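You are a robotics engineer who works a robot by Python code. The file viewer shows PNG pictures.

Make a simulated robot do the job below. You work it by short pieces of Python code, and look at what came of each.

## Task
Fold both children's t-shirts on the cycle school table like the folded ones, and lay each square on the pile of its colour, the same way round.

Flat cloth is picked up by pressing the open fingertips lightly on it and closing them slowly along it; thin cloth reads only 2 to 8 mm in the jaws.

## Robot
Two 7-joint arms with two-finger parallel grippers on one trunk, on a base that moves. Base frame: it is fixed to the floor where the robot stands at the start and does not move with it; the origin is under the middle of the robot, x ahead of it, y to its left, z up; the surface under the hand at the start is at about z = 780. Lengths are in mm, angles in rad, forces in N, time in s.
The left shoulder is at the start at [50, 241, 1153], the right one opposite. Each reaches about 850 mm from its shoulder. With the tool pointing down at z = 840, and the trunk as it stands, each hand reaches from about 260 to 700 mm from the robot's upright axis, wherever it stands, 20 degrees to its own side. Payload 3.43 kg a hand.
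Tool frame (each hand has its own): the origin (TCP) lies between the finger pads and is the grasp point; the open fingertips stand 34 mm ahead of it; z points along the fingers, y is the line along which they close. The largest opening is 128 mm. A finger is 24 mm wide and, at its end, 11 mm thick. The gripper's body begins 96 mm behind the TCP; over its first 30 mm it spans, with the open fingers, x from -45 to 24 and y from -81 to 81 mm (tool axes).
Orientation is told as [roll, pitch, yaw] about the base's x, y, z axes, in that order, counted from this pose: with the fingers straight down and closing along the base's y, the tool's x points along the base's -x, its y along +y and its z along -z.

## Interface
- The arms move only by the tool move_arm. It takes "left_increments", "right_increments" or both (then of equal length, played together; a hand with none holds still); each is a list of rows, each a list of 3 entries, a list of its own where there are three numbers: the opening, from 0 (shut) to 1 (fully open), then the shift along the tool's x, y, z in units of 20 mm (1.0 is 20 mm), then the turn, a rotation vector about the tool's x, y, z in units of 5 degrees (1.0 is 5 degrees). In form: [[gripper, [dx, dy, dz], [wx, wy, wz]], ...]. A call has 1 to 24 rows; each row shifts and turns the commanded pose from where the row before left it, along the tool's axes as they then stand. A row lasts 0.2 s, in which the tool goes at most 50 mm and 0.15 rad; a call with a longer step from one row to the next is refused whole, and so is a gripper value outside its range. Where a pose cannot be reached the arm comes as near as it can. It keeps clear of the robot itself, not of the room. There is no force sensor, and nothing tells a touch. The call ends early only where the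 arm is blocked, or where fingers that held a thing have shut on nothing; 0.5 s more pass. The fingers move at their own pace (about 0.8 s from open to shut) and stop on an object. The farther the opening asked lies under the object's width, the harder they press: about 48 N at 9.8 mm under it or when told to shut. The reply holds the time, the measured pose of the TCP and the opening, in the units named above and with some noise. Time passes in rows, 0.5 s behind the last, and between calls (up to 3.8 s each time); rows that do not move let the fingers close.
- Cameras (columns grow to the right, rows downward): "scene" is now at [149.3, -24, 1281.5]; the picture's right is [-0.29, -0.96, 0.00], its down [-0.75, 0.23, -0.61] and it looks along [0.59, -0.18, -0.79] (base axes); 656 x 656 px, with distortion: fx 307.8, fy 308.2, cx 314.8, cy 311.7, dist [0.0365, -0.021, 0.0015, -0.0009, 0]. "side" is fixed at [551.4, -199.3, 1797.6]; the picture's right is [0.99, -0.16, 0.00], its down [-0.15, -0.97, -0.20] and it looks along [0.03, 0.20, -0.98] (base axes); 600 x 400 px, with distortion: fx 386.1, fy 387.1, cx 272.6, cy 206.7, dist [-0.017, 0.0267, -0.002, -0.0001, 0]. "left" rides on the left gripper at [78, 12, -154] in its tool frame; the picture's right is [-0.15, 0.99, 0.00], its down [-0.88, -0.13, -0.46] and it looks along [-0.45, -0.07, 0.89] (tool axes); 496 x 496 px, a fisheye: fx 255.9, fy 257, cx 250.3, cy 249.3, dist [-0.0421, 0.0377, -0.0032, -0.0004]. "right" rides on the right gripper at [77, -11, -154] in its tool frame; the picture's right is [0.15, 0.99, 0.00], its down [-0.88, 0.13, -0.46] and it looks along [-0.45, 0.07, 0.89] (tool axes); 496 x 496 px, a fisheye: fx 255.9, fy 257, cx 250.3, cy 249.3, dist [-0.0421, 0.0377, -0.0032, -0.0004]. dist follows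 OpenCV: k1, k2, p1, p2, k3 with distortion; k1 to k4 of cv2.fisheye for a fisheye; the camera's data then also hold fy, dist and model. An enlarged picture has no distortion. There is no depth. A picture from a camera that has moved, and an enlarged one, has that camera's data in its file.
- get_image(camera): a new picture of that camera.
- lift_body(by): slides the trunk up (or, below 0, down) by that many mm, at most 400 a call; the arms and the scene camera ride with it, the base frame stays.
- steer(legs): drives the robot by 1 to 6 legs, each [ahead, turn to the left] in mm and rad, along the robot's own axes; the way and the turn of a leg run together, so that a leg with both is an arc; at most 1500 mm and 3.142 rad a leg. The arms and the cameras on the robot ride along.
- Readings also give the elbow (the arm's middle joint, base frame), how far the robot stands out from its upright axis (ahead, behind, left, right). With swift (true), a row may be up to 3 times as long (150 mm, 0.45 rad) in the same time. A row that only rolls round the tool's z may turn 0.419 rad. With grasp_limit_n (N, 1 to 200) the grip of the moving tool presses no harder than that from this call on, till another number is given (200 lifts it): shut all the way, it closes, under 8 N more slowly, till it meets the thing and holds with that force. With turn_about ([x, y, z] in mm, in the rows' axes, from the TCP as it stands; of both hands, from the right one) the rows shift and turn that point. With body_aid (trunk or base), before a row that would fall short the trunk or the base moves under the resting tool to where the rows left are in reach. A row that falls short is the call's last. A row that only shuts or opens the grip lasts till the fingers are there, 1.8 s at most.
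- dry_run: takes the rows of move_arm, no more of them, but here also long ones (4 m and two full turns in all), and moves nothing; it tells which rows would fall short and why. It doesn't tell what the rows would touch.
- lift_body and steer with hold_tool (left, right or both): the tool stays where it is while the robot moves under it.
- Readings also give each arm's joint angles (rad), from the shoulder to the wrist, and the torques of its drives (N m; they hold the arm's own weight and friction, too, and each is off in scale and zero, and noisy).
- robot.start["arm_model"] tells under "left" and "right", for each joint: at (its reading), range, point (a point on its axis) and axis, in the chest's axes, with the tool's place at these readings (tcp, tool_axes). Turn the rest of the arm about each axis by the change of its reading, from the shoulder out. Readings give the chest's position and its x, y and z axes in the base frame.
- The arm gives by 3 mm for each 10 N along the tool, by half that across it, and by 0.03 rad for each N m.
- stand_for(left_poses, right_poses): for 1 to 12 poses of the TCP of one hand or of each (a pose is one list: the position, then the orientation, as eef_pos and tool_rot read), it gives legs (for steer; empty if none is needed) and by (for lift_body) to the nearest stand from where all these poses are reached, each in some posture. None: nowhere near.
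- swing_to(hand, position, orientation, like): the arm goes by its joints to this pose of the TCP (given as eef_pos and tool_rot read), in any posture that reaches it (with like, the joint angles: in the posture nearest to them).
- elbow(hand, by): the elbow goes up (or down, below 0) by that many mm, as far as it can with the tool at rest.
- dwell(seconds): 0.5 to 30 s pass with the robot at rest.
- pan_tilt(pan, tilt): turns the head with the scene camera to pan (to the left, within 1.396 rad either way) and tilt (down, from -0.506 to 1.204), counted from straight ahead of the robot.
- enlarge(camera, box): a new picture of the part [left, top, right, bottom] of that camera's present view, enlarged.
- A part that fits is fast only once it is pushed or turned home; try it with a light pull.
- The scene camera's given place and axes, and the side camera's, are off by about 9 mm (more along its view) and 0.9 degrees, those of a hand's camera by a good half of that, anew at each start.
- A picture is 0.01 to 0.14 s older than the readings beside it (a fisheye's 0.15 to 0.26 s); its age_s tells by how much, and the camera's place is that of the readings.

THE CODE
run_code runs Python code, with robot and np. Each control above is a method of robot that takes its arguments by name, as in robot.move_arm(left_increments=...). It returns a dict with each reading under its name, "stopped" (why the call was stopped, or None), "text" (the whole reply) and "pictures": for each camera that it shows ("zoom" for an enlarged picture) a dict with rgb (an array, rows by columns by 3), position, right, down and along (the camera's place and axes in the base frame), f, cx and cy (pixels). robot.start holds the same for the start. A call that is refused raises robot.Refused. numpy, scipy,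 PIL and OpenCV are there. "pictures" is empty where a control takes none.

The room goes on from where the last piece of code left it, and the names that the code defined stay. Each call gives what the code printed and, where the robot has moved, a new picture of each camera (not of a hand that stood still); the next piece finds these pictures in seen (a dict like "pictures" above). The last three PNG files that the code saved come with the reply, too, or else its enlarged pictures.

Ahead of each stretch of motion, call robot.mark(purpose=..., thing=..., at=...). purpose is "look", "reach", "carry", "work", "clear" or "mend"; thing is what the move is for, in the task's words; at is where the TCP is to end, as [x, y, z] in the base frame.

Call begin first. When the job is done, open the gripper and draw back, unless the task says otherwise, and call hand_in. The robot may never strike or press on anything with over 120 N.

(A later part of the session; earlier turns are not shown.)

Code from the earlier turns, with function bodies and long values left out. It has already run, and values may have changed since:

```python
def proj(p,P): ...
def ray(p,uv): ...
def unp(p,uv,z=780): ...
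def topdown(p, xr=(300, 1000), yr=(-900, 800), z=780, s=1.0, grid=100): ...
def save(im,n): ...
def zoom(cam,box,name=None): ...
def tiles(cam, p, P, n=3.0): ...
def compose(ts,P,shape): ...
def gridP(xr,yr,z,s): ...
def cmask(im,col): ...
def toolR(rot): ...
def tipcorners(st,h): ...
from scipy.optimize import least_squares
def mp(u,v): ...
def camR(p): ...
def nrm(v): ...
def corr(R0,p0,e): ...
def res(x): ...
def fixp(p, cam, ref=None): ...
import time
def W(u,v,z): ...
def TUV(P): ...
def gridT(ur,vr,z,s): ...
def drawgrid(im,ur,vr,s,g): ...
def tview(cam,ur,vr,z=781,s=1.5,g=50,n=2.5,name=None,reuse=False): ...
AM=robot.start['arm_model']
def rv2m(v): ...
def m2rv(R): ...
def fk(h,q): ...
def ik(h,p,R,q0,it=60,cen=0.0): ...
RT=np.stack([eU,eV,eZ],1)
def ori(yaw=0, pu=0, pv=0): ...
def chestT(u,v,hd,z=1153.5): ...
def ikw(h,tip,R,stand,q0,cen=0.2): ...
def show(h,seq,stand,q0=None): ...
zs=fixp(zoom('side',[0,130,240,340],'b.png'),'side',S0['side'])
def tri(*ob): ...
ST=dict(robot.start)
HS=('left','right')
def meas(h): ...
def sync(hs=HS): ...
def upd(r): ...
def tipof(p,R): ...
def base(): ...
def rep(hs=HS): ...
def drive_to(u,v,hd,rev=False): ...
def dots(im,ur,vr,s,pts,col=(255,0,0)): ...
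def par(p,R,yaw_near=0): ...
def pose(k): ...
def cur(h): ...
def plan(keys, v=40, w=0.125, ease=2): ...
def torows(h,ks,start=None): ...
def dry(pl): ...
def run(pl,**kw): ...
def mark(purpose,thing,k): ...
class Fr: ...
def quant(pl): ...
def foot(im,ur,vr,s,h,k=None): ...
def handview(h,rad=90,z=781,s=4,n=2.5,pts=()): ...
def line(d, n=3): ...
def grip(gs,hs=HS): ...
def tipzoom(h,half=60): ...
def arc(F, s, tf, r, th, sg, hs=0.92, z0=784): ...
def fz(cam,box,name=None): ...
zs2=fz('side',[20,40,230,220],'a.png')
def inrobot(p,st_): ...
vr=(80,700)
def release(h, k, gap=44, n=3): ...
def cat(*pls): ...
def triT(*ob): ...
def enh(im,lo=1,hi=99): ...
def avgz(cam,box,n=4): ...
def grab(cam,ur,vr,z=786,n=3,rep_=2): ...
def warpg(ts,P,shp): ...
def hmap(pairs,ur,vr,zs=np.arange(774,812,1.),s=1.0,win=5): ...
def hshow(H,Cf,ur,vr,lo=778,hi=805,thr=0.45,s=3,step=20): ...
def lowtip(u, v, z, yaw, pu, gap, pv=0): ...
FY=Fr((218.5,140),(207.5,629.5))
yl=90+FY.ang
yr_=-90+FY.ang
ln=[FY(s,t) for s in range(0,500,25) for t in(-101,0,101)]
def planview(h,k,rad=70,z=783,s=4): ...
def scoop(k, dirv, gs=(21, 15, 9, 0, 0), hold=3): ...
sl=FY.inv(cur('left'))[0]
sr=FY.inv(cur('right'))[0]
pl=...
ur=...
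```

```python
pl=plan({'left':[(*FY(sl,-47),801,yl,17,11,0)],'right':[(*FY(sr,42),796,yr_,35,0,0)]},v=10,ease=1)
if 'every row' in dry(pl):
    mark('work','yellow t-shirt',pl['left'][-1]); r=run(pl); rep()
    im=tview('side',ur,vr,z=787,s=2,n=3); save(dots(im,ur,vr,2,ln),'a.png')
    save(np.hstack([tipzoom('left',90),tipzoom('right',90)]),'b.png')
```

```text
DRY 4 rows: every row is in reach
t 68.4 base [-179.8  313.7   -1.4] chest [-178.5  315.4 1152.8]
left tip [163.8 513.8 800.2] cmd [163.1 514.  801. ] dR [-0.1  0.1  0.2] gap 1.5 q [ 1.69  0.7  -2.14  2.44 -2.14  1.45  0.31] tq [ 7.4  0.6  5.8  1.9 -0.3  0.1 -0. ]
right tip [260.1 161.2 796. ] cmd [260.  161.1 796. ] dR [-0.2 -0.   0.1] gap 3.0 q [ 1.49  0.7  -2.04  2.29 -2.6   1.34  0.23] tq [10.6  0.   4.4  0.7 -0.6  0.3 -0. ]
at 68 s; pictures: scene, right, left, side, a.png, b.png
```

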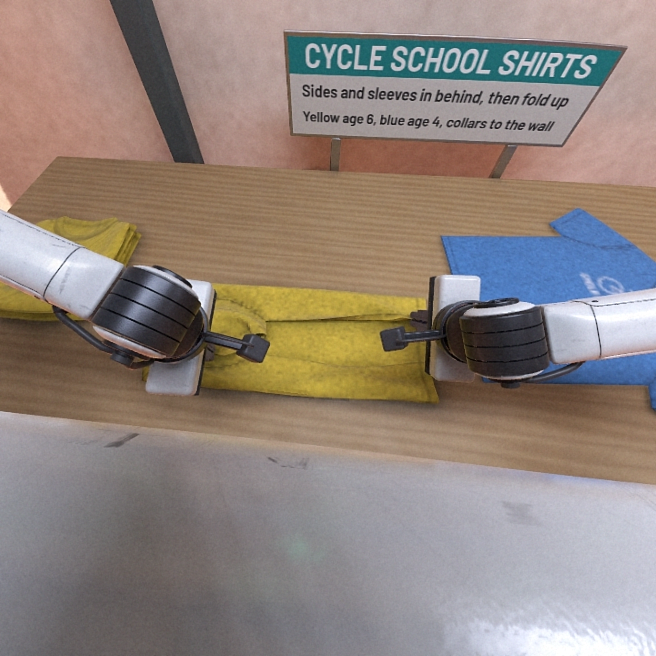

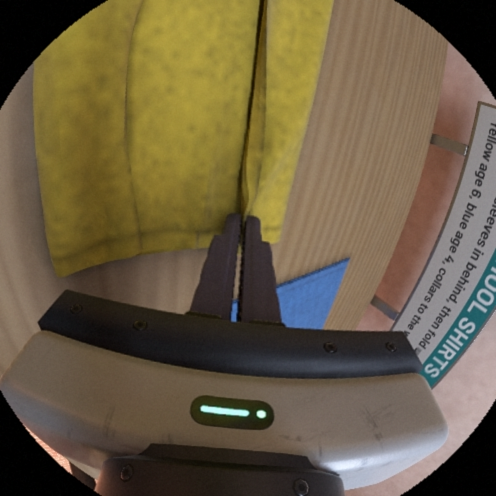

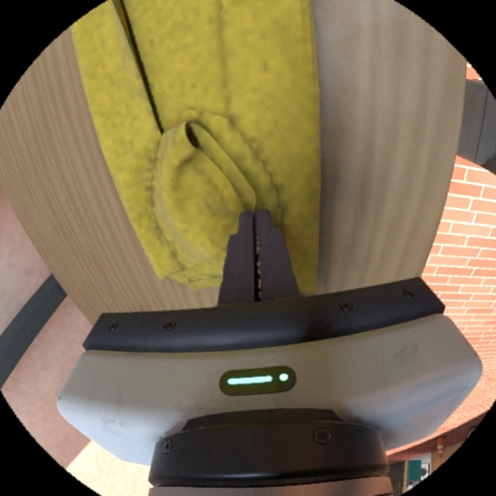

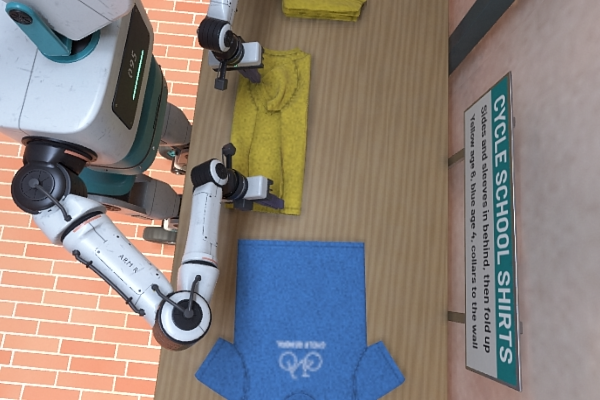

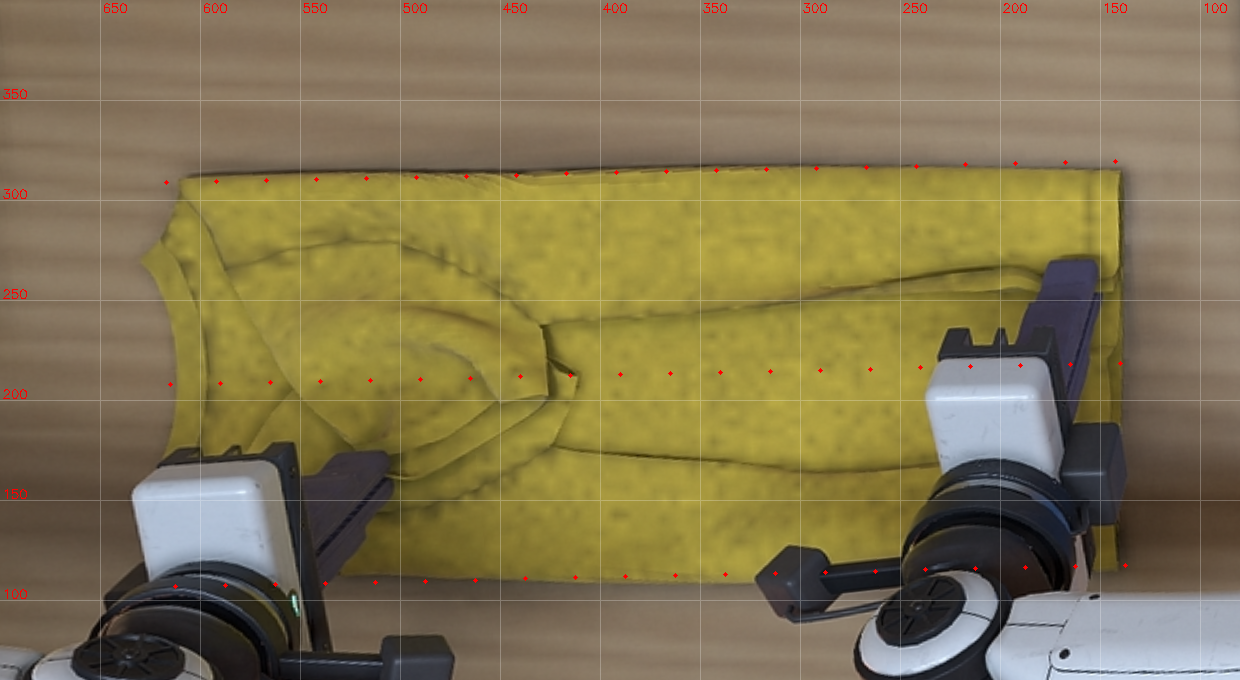

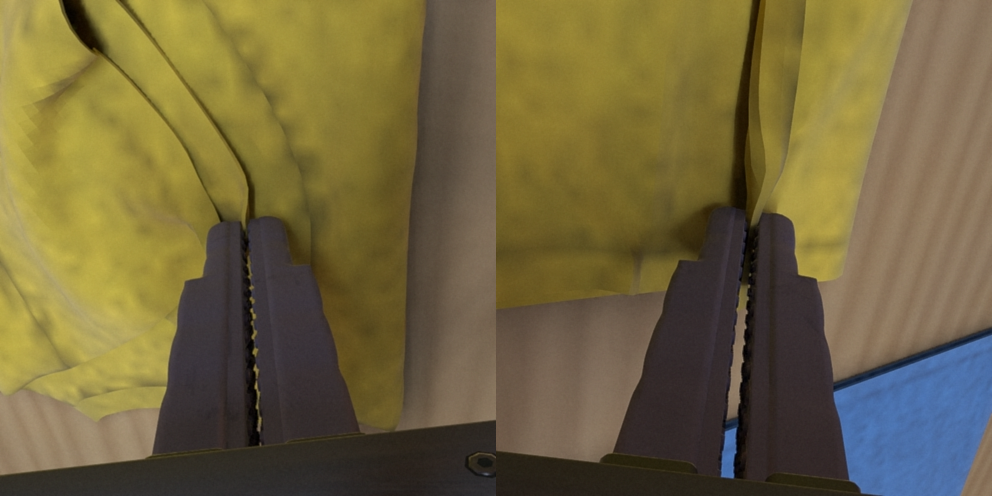

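```python
def ori2(k): return ori(*k[3:6])
QN={'left':np.array([1.55,0.55,-1.8,1.6,-1.55,1.4,-0.5]),'right':np.array([1.55,0.55,-1.8,1.6,-1.55,1.4,-0.5])}
def armtest(h,k,stand,q0=None):
    q=(QN[h] if q0 is None else q0).copy()
    if q0 is None:
        rel=k[3]-stand[2]; q[6]=np.clip(-2.1+np.radians(rel)*(1 if h=='left' else -1),-2.9,2.9)
    q,e,a=ikw(h,k[:3],ori2(k),(*stand,1153),q,cen=0.15)
    rg=np.array(AM[h]['range']); m=np.minimum(q-rg[:,0],rg[:,1]-q); m[3]=min(rg[3,1]-0.05-q[3],(q[3]-0.3)*0.5)
    return (m.min() if e<2 and a<0.01 else -(e/100+a)),q
def clear(stand):
    P_=np.array([(105,130),(105,-130),(60,195),(60,-195),(-100,195),(-100,-195)]); a=np.radians(stand[2])
    return -(stand[0]+(P_[:,0]*np.cos(a)-P_[:,1]*np.sin(a))).max()
def score(ph,stand): return min(armtest(h,k,stand)[0] for h,k in ph.items())
PH={'H1':{'left':(286,157,780,180,-3,6),'right':(146,155,780,0,5,6)},
    'H2':{'left':(282,385,1000,180,-3,-10),'right':(142,383,1000,0,5,-10)},
    'H3':{'left':(278,595,812,180,-3,-22),'right':(138,592,812,0,5,-22)},
    'C1':{'left':(282,395,780,180,-3,10),'right':(142,392,780,0,5,10)},
    'C3':{'left':(390,911,1050,270,35,0),'right':(390,771,1050,90,35,0)},
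    'C4':{'left':(228,911,830,270,45,0),'right':(228,771,830,90,45,0)}}
t0=time.time()
for u,v in((-180,314),(-220,400)):
    for n_,ph in PH.items():
        if n_ in('C3','C4'): continue
        print((u,v),n_,[(hd,round(score(ph,(u,v,hd)),2)) for hd in(-30,-15,0,15,30,40)])
    print([(hd,round(clear((u,v,hd)))) for hd in(0,15,30,40,60,90)])
print(time.time()-t0)
```

```text
(-180, 314) H1 [(-30, np.float64(0.54)), (-15, np.float64(0.31)), (0, np.float64(-1.86)), (15, np.float64(-5.11)), (30, np.float64(-6.48)), (40, np.float64(-3.92))]
(-180, 314) H2 [(-30, np.float64(-2.13)), (-15, np.float64(0.02)), (0, np.float64(0.27)), (15, np.float64(0.4)), (30, np.float64(0.09)), (40, np.float64(-0.99))]
(-180, 314) H3 [(-30, np.float64(-2.9)), (-15, np.float64(-3.98)), (0, np.float64(-2.39)), (15, np.float64(-1.39)), (30, np.float64(-0.11)), (40, np.float64(-0.05))]
(-180, 314) C1 [(-30, np.float64(0.03)), (-15, np.float64(0.27)), (0, np.float64(0.51)), (15, np.float64(0.26)), (30, np.float64(-2.12)), (40, np.float64(-4.95))]
[(0, 75), (15, 45), (30, 24), (40, 9), (60, -19), (90, -15)]
(-220, 400) H1 [(-30, np.float64(0.2)), (-15, np.float64(-1.28)), (0, np.float64(-4.83)), (15, np.float64(-6.32)), (30, np.float64(-7.67)), (40, np.float64(-6.71))]
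(-220, 400) H2 [(-30, np.float64(0.02)), (-15, np.float64(0.28)), (0, np.float64(0.4)), (15, np.float64(0.14)), (30, np.float64(-1.29)), (40, np.float64(-4.57))]
(-220, 400) H3 [(-30, np.float64(-2.34)), (-15, np.float64(-2.27)), (0, np.float64(-1.88)), (15, np.float64(-0.11)), (30, np.float64(0.11)), (40, np.float64(-0.31))]
(-220, 400) C1 [(-30, np.float64(0.24)), (-15, np.float64(0.52)), (0, np.float64(0.31)), (15, np.float64(-1.83)), (30, np.float64(-5.2)), (40, np.float64(-6.16))]
[(0, 115), (15, 85), (30, 64), (40, 49), (60, 21), (90, 25)]
0.941394567489624
at 68 s; pictures: none, as the robot has not moved
```

```python
def armbest(h,k,stand):
    best=(-9,None)
    for seed in([1.55,0.55,-1.8,1.6,-1.55,1.4],[1.5,-0.1,-1.75,1.2,-1.5,1.4]):
        for d in(0,):
            q=np.r_[seed,0.]
            # choose joint 7 from the position solution
            c,Rc=chestT(*stand,1153); R=Rc.T@ori2(k); _,R0,_,_=fk(h,q); 
            sc=[np.linalg.norm(m2rv(R@fk(h,np.r_[seed,a])[1].T)) for a in np.linspace(-2.9,2.9,13)]
            q[6]=np.linspace(-2.9,2.9,13)[int(np.argmin(sc))]
            m,q=armtest(h,k,stand,q)
            if m>best[0]: best=(m,q)
    return best
def rng(ph,u,v,hds=range(-45,56,5)):
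    o=[]
    for hd in hds:
        m=min(armbest(h,k,(u,v,hd))[0] for h,k in ph.items())
        if m>0.06: o.append(hd)
    return o
PH={'H1':{'left':(286,157,780,180,0,6),'right':(146,155,780,0,7,6)},
    'H2':{'left':(282,385,975,180,0,-5),'right':(142,383,975,0,7,-5)},
    'H3':{'left':(278,595,812,180,0,-20),'right':(138,592,812,0,7,-20)},
    'C1':{'left':(282,395,780,180,10,12),'right':(142,392,780,0,17,12)},
    'C3':{'left':(390,911,1040,270,45,10),'right':(390,771,1040,90,45,17)},
    'C4':{'left':(228,911,830,270,45,10),'right':(228,771,830,90,45,17)}}
for u,v in((-215,350),(-215,400),(-215,450),(-215,500)):
    print((u,v))
    for n_,ph in PH.items(): print('  ',n_,rng(ph,u,v))
```

```text
(-215, 350)
   H1 [-45, -40, -35, -30, -25, -20, -15]
   H2 [-20, -15, -10, -5, 0, 5, 10, 15, 20]
   H3 [30]
   C1 [-35, -30, -25, -20, -15, -10, -5, 0, 5, 10, 15]
   C3 []
   C4 [35, 40, 45, 50, 55]
(-215, 400)
   H1 [-45, -40, -35, -30, -25]
   H2 [-30, -25, -20, -15, -10, -5, 0, 5, 10, 15]
   H3 [20, 25, 30, 35]
   C1 [-45, -40, -35, -30, -25, -20, -15, -10, -5, 0, 5, 10]
   C3 [30, 35, 40]
   C4 [30, 35, 40, 45, 50, 55]
(-215, 450)
   H1 [-45, -40, -35]
   H2 [-40, -35, -30, -25, -20, -15, -10, -5, 0, 5, 10]
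   H3 [15, 20, 25, 30, 35]
   C1 [-45, -40, -35, -30, -25, -20, -15, -10, -5, 0, 5]
   C3 [25, 30, 35, 40, 45]
   C4 [25, 30, 35, 40, 45, 50, 55]
(-215, 500)
   H1 [-45]
   H2 [-45, -40, -35, -30, -25, -20, -15, -10, -5, 0, 5]
   H3 [5, 10, 15, 20, 25, 30]
   C1 [-45, -40, -35, -30, -25, -20, -15, -10, -5]
   C3 [20, 25, 30, 35, 40, 45, 50]
   C4 [20, 25, 30, 35, 40, 45, 50, 55]
at 68 s; pictures: none, as the robot has not moved
```

```python
stA={'chest position':W(-301.6,318.3,1154.3),'chest axes':(RT@rv2m(np.radians([0,0,-1.3]))).T}
b=inrobot(zs2,stA); a=inrobot(zs,robot.start)
print('plate rear end',tri((a,(89,362)),(b,(102,336))))
print('hub',tri((a,(133,357)),(b,(158,354))))
print('teal front corner',tri((a,(187,328)),(b,(208,324))))
print('thigh seam outer',tri((a,(250,338)),(b,(268,372))))
for z in(750,780): print(z,unp(b,[[102,336],[158,354],[208,324],[268,372],[228,280],[333,335]],z).round(0).tolist())
fz('side',[60,60,260,260],'a.png');
```

```text
plate rear end (array([-110., -179.,  745.]), [np.float64(1.8), np.float64(1.8)])
hub (array([ -77., -183.,  687.]), [np.float64(9.1), np.float64(9.1)])
teal front corner (array([  42., -158.,  788.]), [np.float64(1.0), np.float64(1.0)])
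thigh seam outer (array([  51., -183.,  618.]), [np.float64(0.3), np.float64(0.3)])
750 [[-105.0, -180.0, 750.0], [-31.0, -195.0, 750.0], [22.0, -150.0, 750.0], [108.0, -202.0, 750.0], [35.0, -91.0, 750.0], [179.0, -146.0, 750.0]]
780 [[-86.0, -185.0, 780.0], [-14.0, -199.0, 780.0], [37.0, -156.0, 780.0], [121.0, -206.0, 780.0], [50.0, -99.0, 780.0], [190.0, -152.0, 780.0]]
at 68 s; pictures: a.png
```

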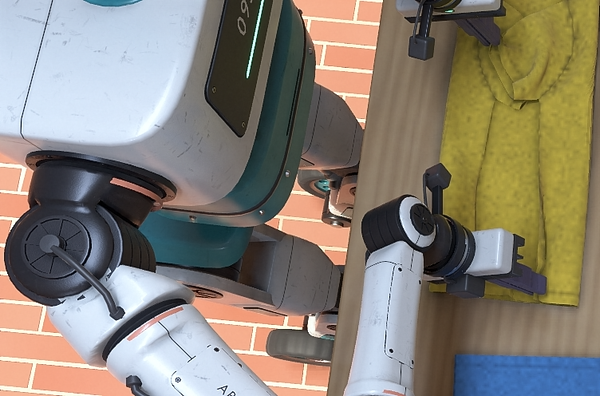

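```python
kl=cur('left'); kr=cur('right')
pL=np.array([kl+np.array([-3.5*i,0,2.2*i,0,-1.7*i,0,8*i]) for i in(1,2,3)])
pl={'left':pL,'right':release('right',kr,gap=24,n=3)}
if 'every row' in dry(pl):
    mark('clear','yellow t-shirt',pl['left'][-1]); r=run(pl)
    pl=quant(plan({'left':[(143,513,828,yl,8,11,24),(175,480,880,yl+20,5,6,36),(365,275,890,203,4,2,36)],
         'right':[(236,160,815,yr_,30,0,24),(220,160,865,yr_+20,18,0,36),(215,180,890,23,8,2,36)]},v=36))
    print(pl['left'].round(0)[[0,3,6,9,12,-1]])
    if 'every row' in dry(pl):
        mark('reach','yellow t-shirt',pl['left'][-1]); r=run(pl); YN={'left':200,'right':20}; rep()
```

```text
DRY 3 rows: every row is in reach
[[149. 514. 813.  91.  11.  11.  24.]
 [159. 497. 867. 101.   6.   8.  36.]
 [192. 462. 882. 121.   5.   5.  36.]
 [231. 421. 886. 141.   4.   4.  36.]
 [273. 376. 889. 162.   4.   3.  36.]
 [365. 275. 890. 203.   4.   2.  36.]]
DRY 20 rows: every row is in reach
t 73.9 base [-179.8  313.7   -1.4] chest [-178.4  315.4 1153.7]
left tip [364.4 275.  890.1] cmd [365. 275. 890.] dR [-0.2  0.1 -0. ] gap 35.5 q [ 1.71 -0.03 -1.8   1.03 -1.41  1.44  1.47] tq [13.   1.6  7.  -1.4 -0.2 -0.3  0.1]
right tip [215.3 179.8 890. ] cmd [215. 180. 890.] dR [-0.1  0.1  0. ] gap 35.9 q [ 1.86  0.68 -1.87  2.14 -1.58  1.3  -2.12] tq [11.5 -0.2  5.  -1.4  0.  -0.1 -0. ]
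at 74 s; pictures: scene, right, left, side
```

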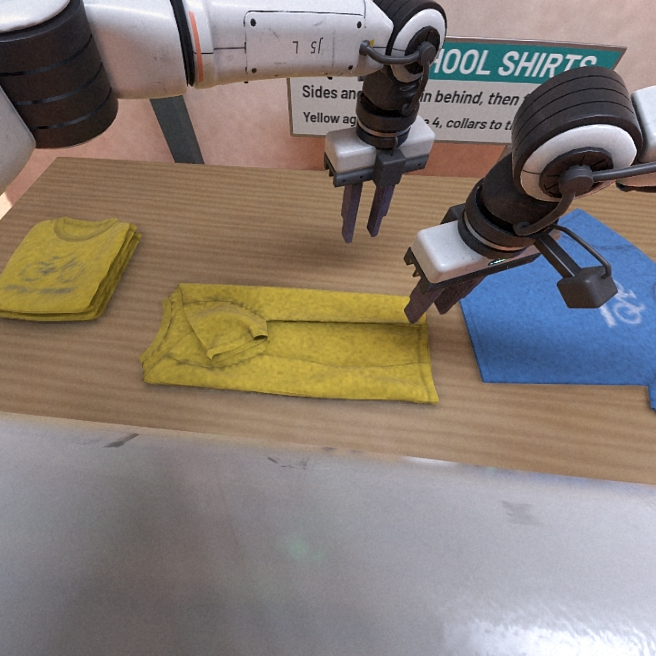

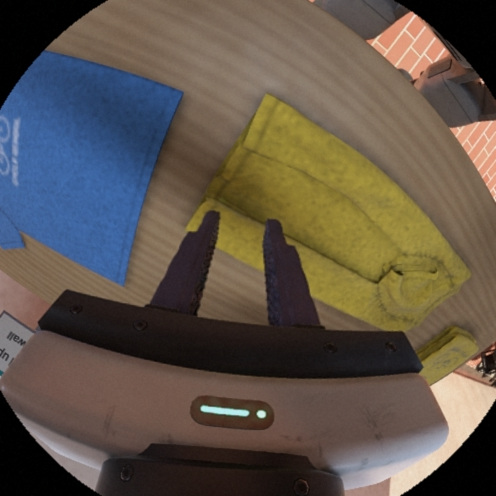

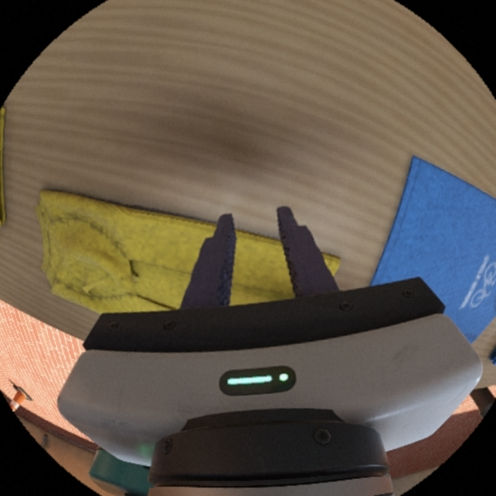

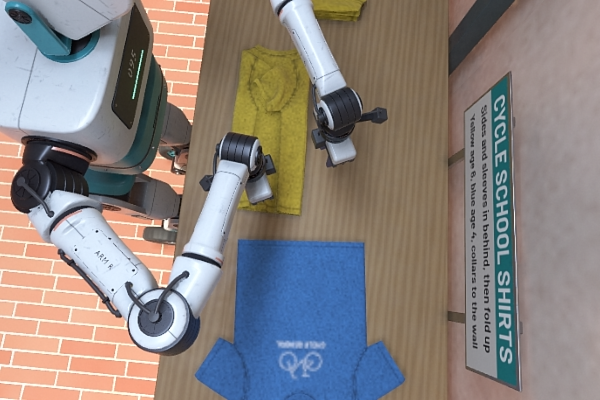

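```python
ur=(70,370); vr=(90,680)
im=tview('scene',ur,vr,z=786,s=2.2,n=3); save(dots(im,ur,vr,2.2,ln),'a.png')
ur1=(90,340); vr1=(120,650)
H,Cf=hmap([grab('right',ur1,vr1),grab('scene',ur1,vr1,n=4)],ur1,vr1,zs=np.arange(776,825,1.5)); save(hshow(H,Cf,ur1,vr1,hi=815,s=2.5),'b.png')
a=tview('scene',(170,500),(690,1000),z=810,s=2,n=3); b=tview('scene',(170,500),(690,1000),z=781,s=2,reuse=True); save(np.hstack([a,b]),'c.png')
```

```text
at 74 s; pictures: a.png, b.png, c.png
```

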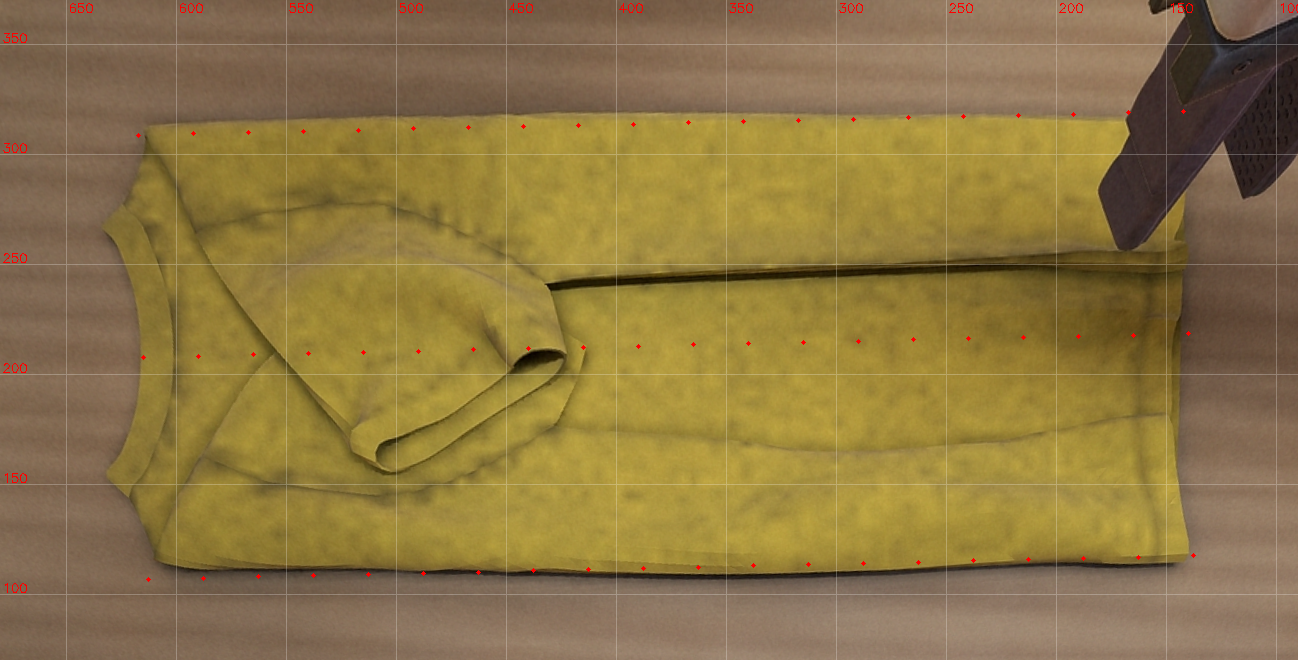

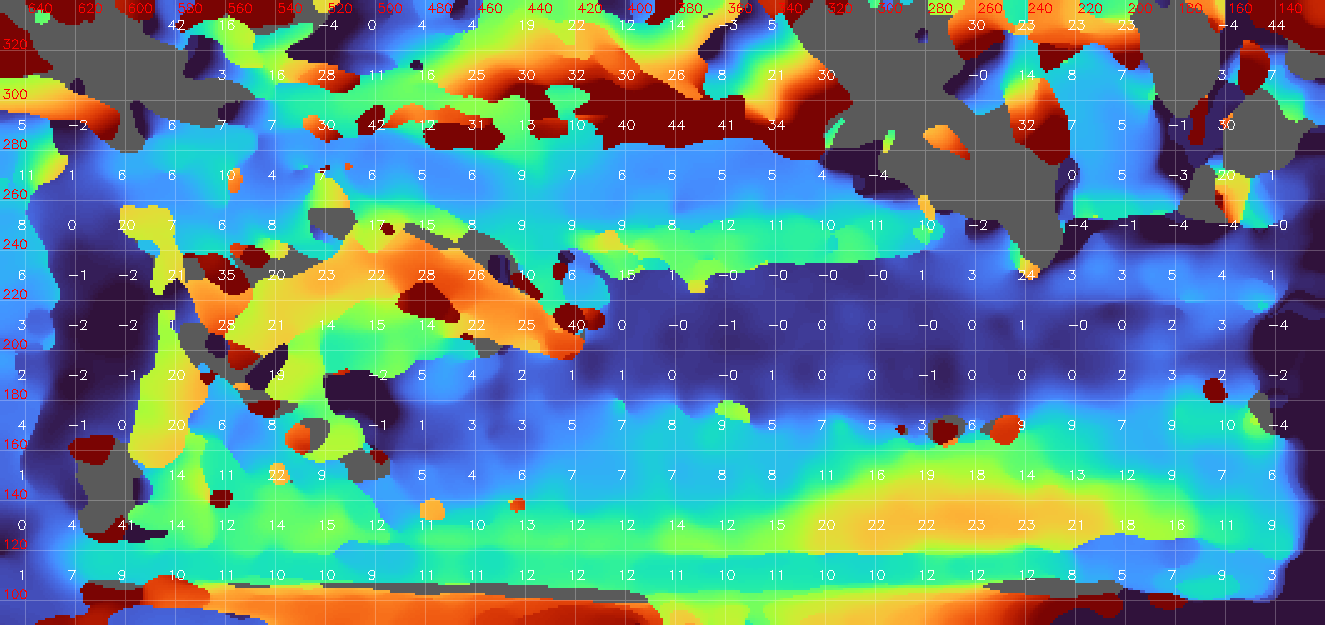

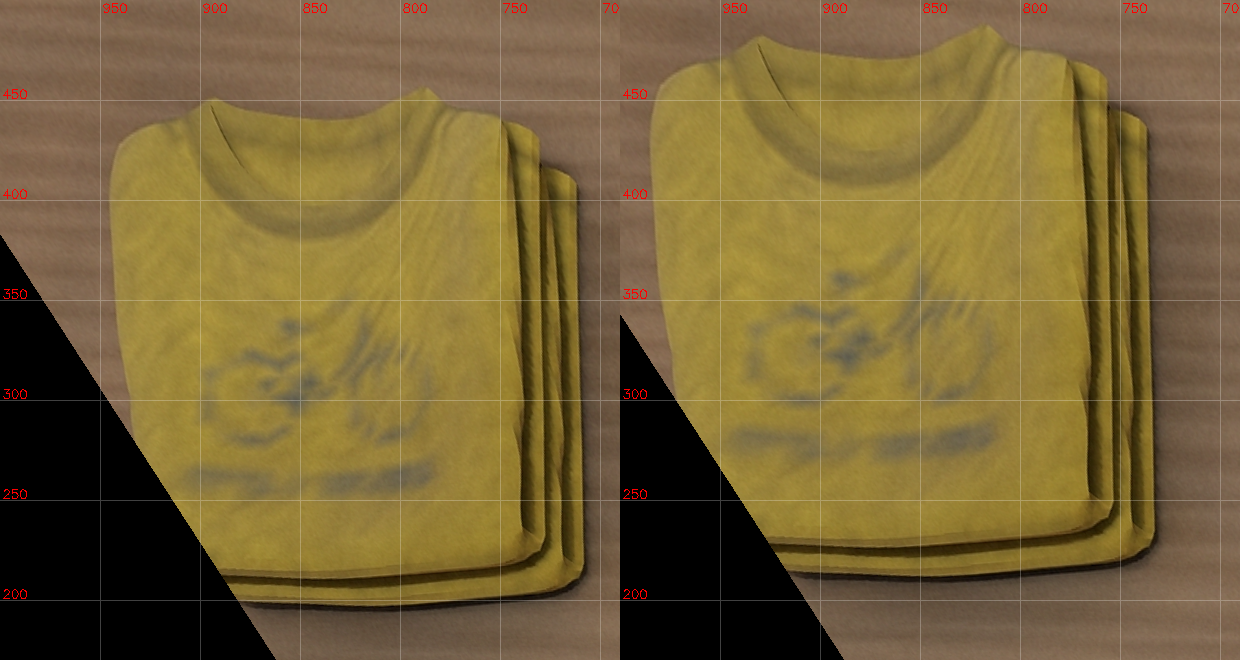

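```python
def clear(stand):
    P_=np.array([(70,130),(70,-130),(50,160),(50,-160),(0,187),(0,-187),(-110,187),(-110,-187)]); a=np.radians(stand[2])
    return -(stand[0]+(P_[:,0]*np.cos(a)-P_[:,1]*np.sin(a))).max()
def simlegs(legs,b=None):
    b=(base() if b is None else np.array(b,float)).copy(); cl=1e9
    for d,t in legs:
        for i in range(40):
            a=np.radians(b[2])+t/80; b[0]+=d/40*np.cos(a); b[1]+=d/40*np.sin(a); b[2]+=np.degrees(t/40); cl=min(cl,clear(b))
    return b,cl
def mk(x): return [[-60,float(np.radians(-68))],[float(x[0]),0],[0,float(np.radians(-26+69.4))],[float(x[1]),0]]
s=least_squares(lambda x:simlegs(mk(x))[0][:2]-[-200,425],[-116,66]); legs=mk(s.x); print(legs,simlegs(legs))
mark('reach','yellow t-shirt',(286,157,890,180,0,6,36))
r=upd(robot.steer(legs=legs)); sync(); YN={'left':180,'right':0}; rep()
```

```text
[[-60, -1.1868238913561442], [-119.31871001972094, 0], [0, 0.7574728953655391], [75.49659717313453, 0]] (array([-200.        ,  425.        ,  -26.00011404]), np.float64(50.831492729795485))
t 81.1 base [-197.2  426.8  -27.1] chest [-194.5  426.  1153.6]
left tip [277.1 153.9 889.4] cmd [277.1 153.9 889.4] dR [0. 0. 0.] gap 35.5 q [ 1.71 -0.04 -1.8   1.03 -1.41  1.44  1.47] tq [12.6  1.7  7.3 -2.  -0.2 -0.2 -0. ]
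right tip [101.7 133.3 889.8] cmd [101.7 133.3 889.8] dR [0. 0. 0.] gap 35.9 q [ 1.85  0.68 -1.87  2.14 -1.58  1.3  -2.12] tq [11.3 -0.4  5.  -1.5 -0.2 -0.  -0. ]
at 81 s; pictures: scene, right, left, side
```

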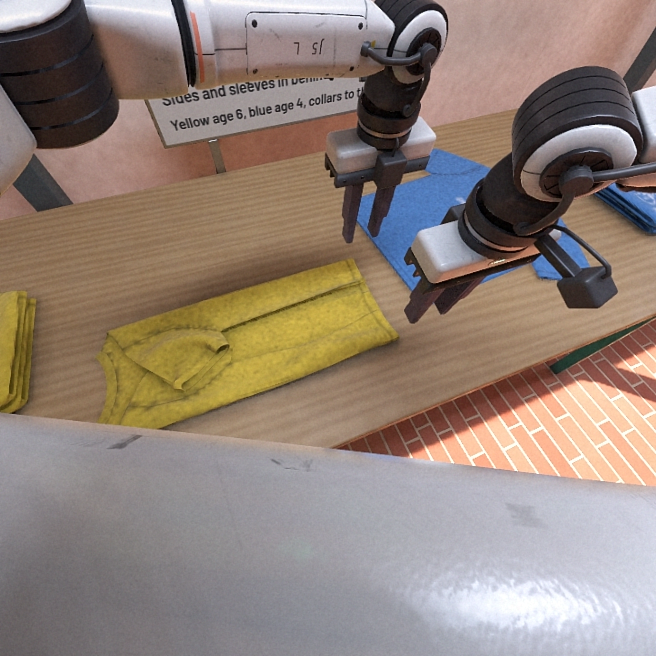

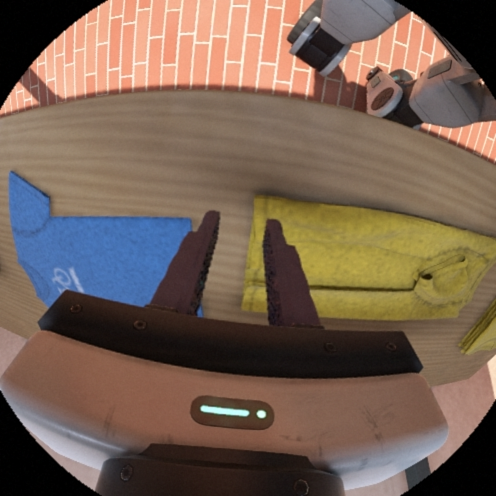

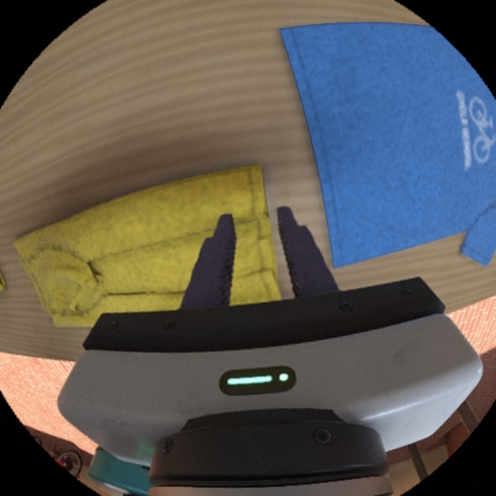

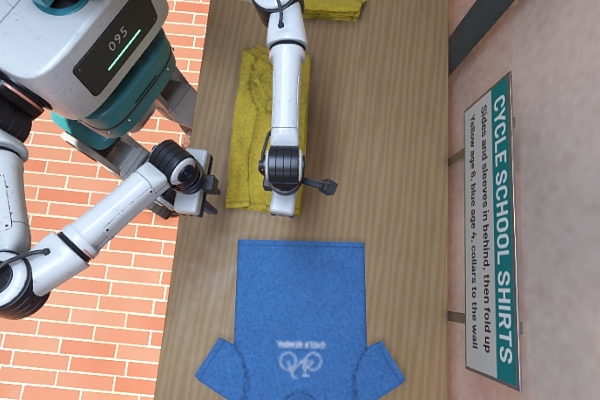

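```python
kL=(289,155,779,181,0,6,36); kR=(140,154,779,1,5,6,36)
u1=(90,340); v1=(100,230)
ims=[]
for cam in('scene','left','right'):
    im=tview(cam,u1,v1,z=783,s=3.6,g=20,n=4); foot(im,u1,v1,3.6,'left',kL); foot(im,u1,v1,3.6,'right',kR); ims.append(im)
save(np.hstack(ims),'a.png')
```

```text
at 81 s; pictures: a.png
```

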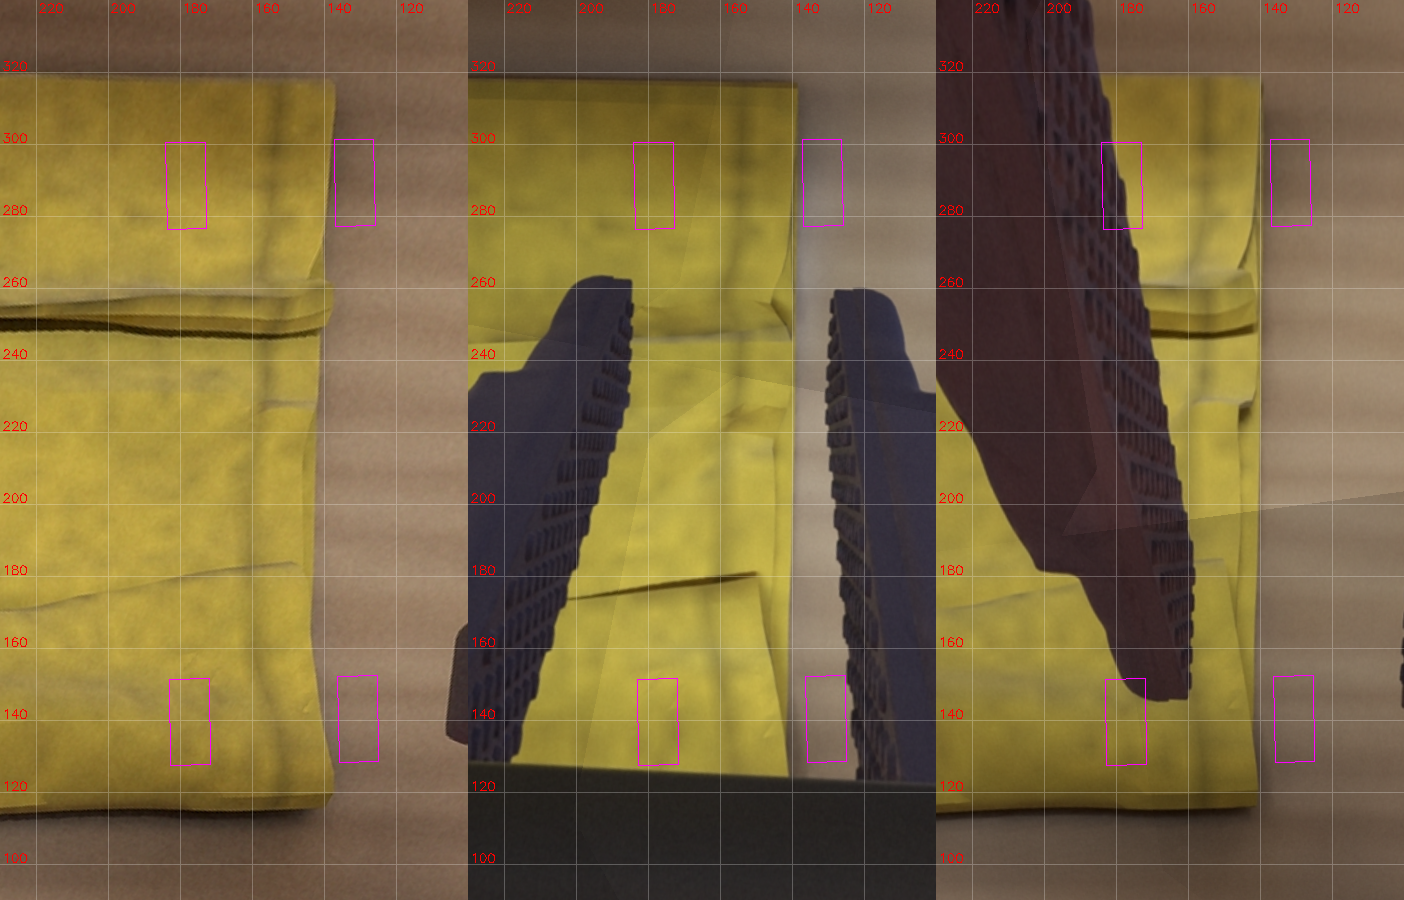

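```python
kL=(288,152.5,779.7,181,0,7,31); kR=(141,153,779.7,1,3,7,31)
pl=quant(plan({'left':[(287,152.5,815,181,0,7,31),kL],'right':[(138,152,815,1,3,7,31),kR]},v=24,ease=2))
if 'every row' in dry(pl):
    mark('reach','yellow t-shirt',pl['left'][-1]); r=run(pl); rep()
    save(np.hstack([tipzoom('left'),tipzoom('right')]),'a.png')
```

```text
DRY 8 rows: left hand would fall short: row 8 (row 8: the arm would meet the robot's body; short by 5.0 mm and 0.0 rad; the last pose is in reach with the trunk moved by -50.0 mm; with body_aid the robot looks for a place from which the rows are in reach)
at 81 s; pictures: scene, side
```

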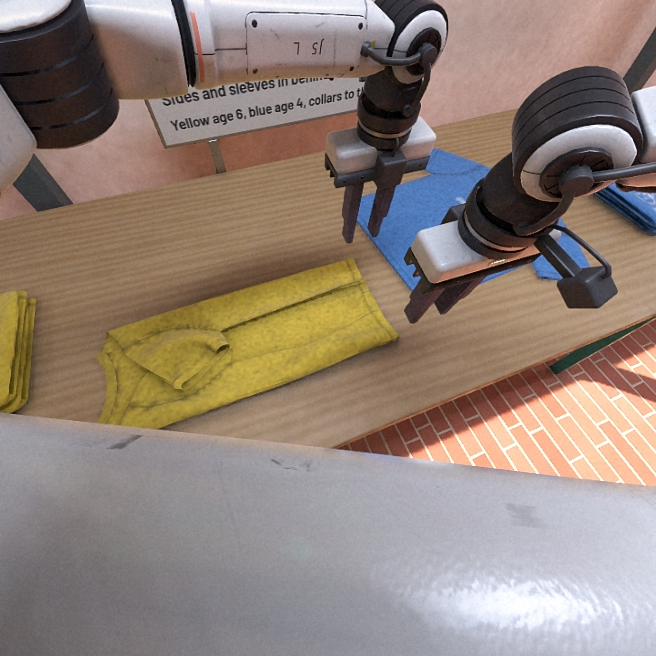

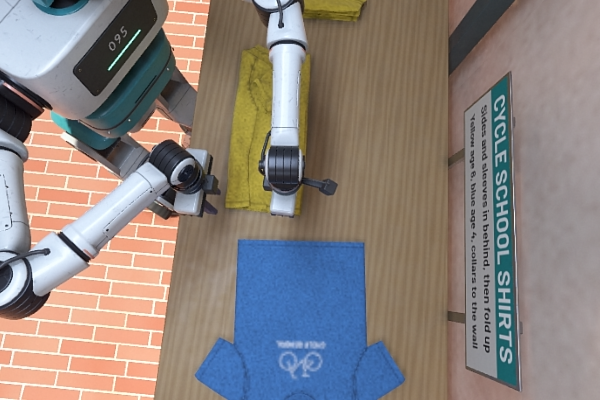

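```python
for pu,pv in((0,5),(3,5),(3,7),(5,5),(0,3)):
    kL=(288,152.5,779.7,181,pu,pv,31); kR=(141,153,779.7,1,pu+2,7,31)
    pl=quant(plan({'left':[(287,152.5,815,181,pu,pv,31),kL],'right':[(138,152,815,1,pu+2,7,31),kR]},v=24,ease=2))
    q=np.array(ST['left_joint angles']); 
    for k in pl['left']: q,e,a=ikw('left',k[:3],ori2(k),(*TUV(ST['chest position'])[:2],base()[2],1153.5),q,cen=0)
    print(pu,pv,q.round(2),end=' '); dry(pl)
```

```text
0 5 [ 1.46 -0.24 -1.87  0.55 -1.42  1.42  1.28] DRY 8 rows: every row is in reach
3 5 [ 1.48 -0.21 -1.9   0.66 -1.45  1.39  1.37] DRY 8 rows: every row is in reach
3 7 [ 1.46 -0.27 -1.9   0.55 -1.45  1.43  1.32] DRY 8 rows: every row is in reach
5 5 [ 1.49 -0.2  -1.91  0.71 -1.48  1.37  1.42] DRY 8 rows: every row is in reach
0 3 [ 1.47 -0.18 -1.86  0.66 -1.42  1.38  1.33] DRY 8 rows: every row is in reach
at 81 s; pictures: scene, side
```

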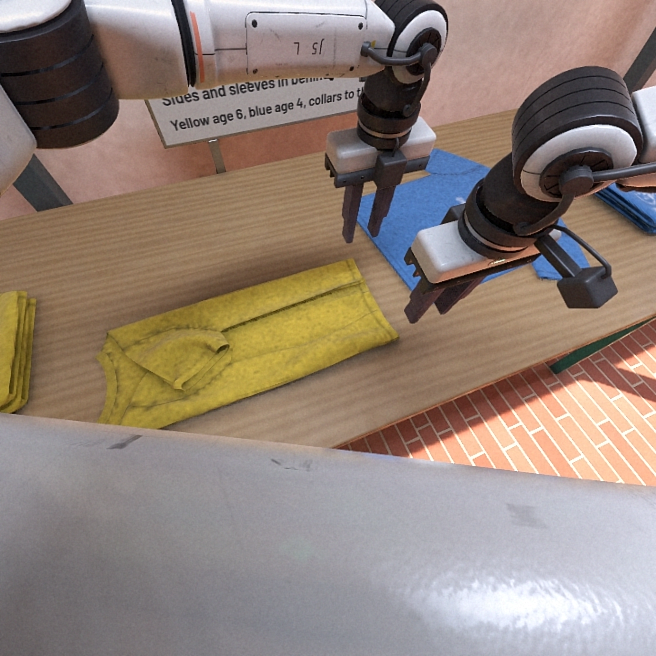

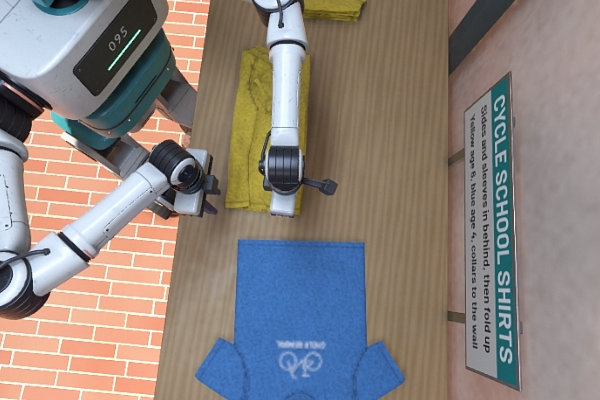

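```python
kL=(288,152.5,779.8,181,2,6,31); kR=(141,153,779.8,1,3,6.5,31)
pl=quant(plan({'left':[(287,152.5,815,181,2,6,31),kL],'right':[(138,152,815,1,3,6.5,31),kR]},v=24,ease=2))
if 'every row' in dry(pl):
    mark('reach','yellow t-shirt',pl['left'][-1]); r=run(pl); rep()
    save(np.hstack([tipzoom('left'),tipzoom('right')]),'a.png')
```

```text
DRY 8 rows: every row is in reach
t 83.0 base [-196.9  426.7  -27.1] chest [-195.6  426.7 1154. ]
left tip [288.2 152.5 782.9] cmd [288.  152.5 779.8] dR [-0.3 -0.2 -0.2] gap 30.6 q [ 1.47 -0.24 -1.88  0.58 -1.44  1.42  1.32] tq [10.1 -0.6  3.3 -1.4 -0.1 -0.5  0. ]
right tip [140.7 152.8 783.2] cmd [141.  153.  779.8] dR [-0.1 -0.1 -0.1] gap 31.2 q [ 1.58  0.56 -1.91  1.82 -1.61  1.13 -2.37] tq [10.5 -0.9  3.3  0.1 -0.  -0.4  0. ]
at 83 s; pictures: scene, right, left, side, a.png
```

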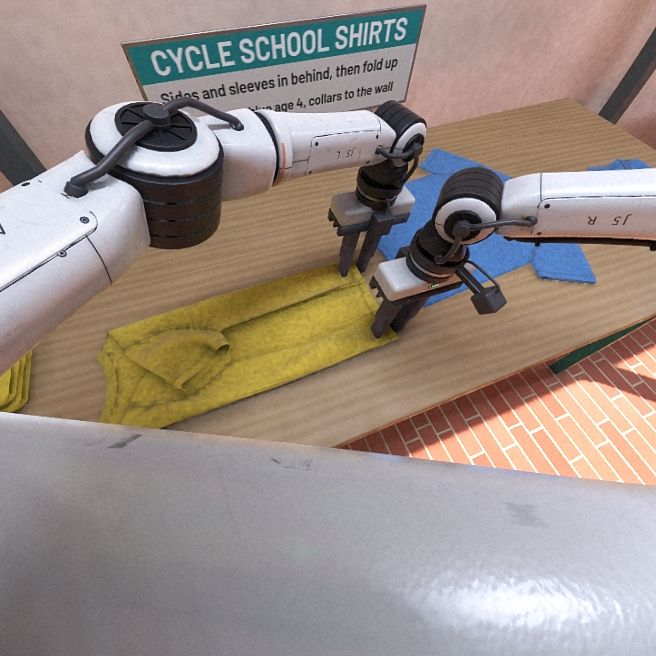

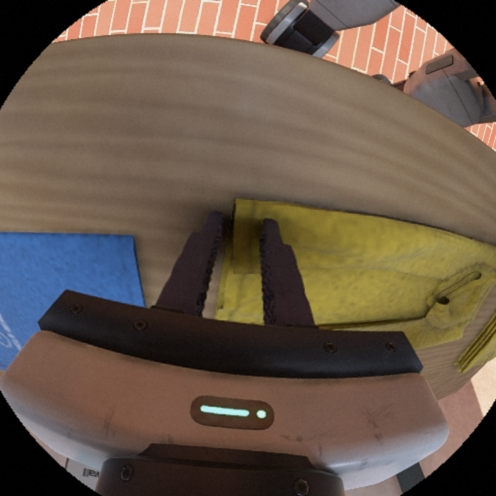

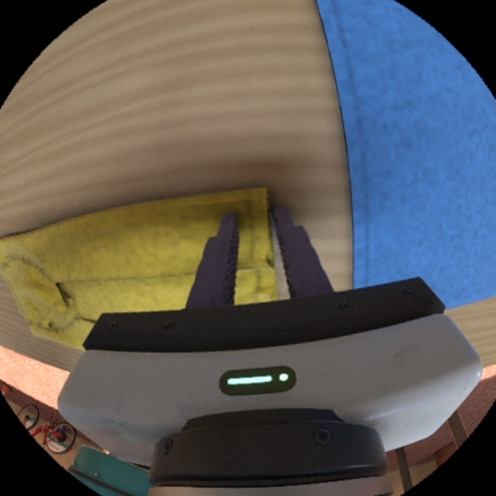

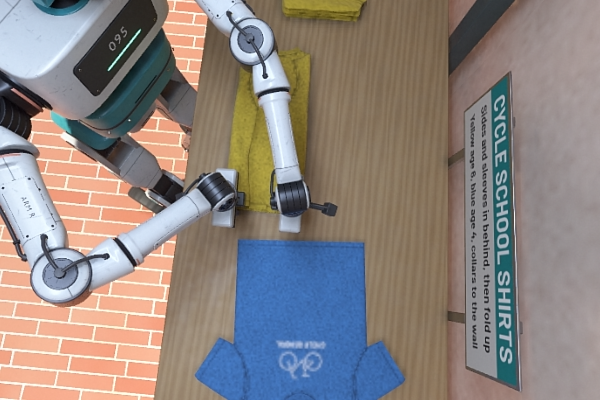

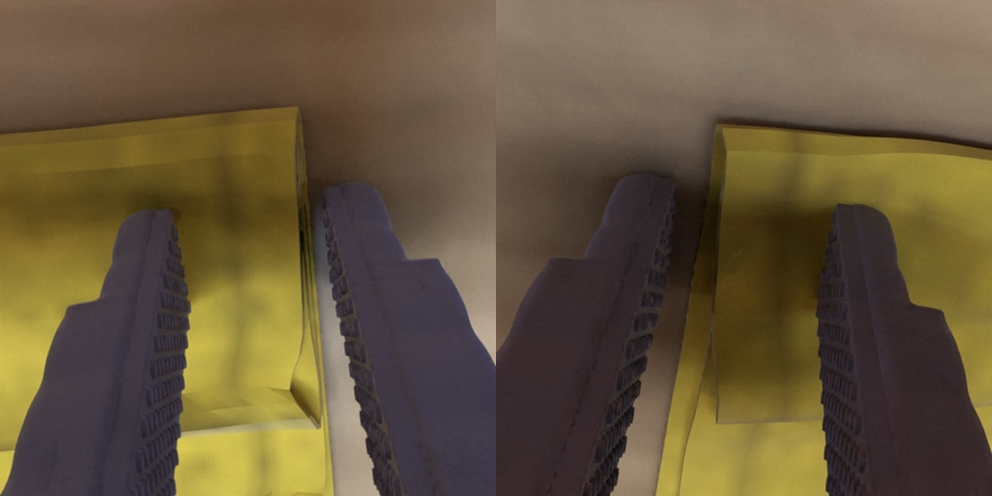

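```python
pl={h:scoop(cur(h),(0,-1),gs=(26,21,16,11,6,0,0),hold=6) for h in HS}
for h in HS: pl[h][:,2]+=np.linspace(0.1,1.0,7)
mark('reach','yellow t-shirt',pl['left'][-1]); r=run(pl); rep()
save(np.hstack([tipzoom('left'),tipzoom('right')]),'a.png')
```

```text
STOPPED stopped in row 5 (right hand): the held thing left the tool; the commanded pose is now the measured one
t 85.0 base [-196.8  426.7  -27.1] chest [-194.9  426.3 1153.4]
left tip [287.8 162.9 783.8] cmd [288.  165.  780.8] dR [-0.3 -0.   0.2] gap 8.0 q [ 1.49 -0.18 -1.89  0.7  -1.44  1.41  1.38] tq [11.6 -0.3  4.8 -1.6 -0.1 -0.  -0. ]
right tip [141.7 164.4 784. ] cmd [141.  165.5 780.8] dR [-0.2  0.1 -0.1] gap 6.5 q [ 1.59  0.52 -1.93  1.82 -1.6   1.12 -2.34] tq [12.2 -1.1  4.8 -1.  -0.1 -0.2 -0. ]
at 86 s; pictures: scene, right, left, side, a.png
```

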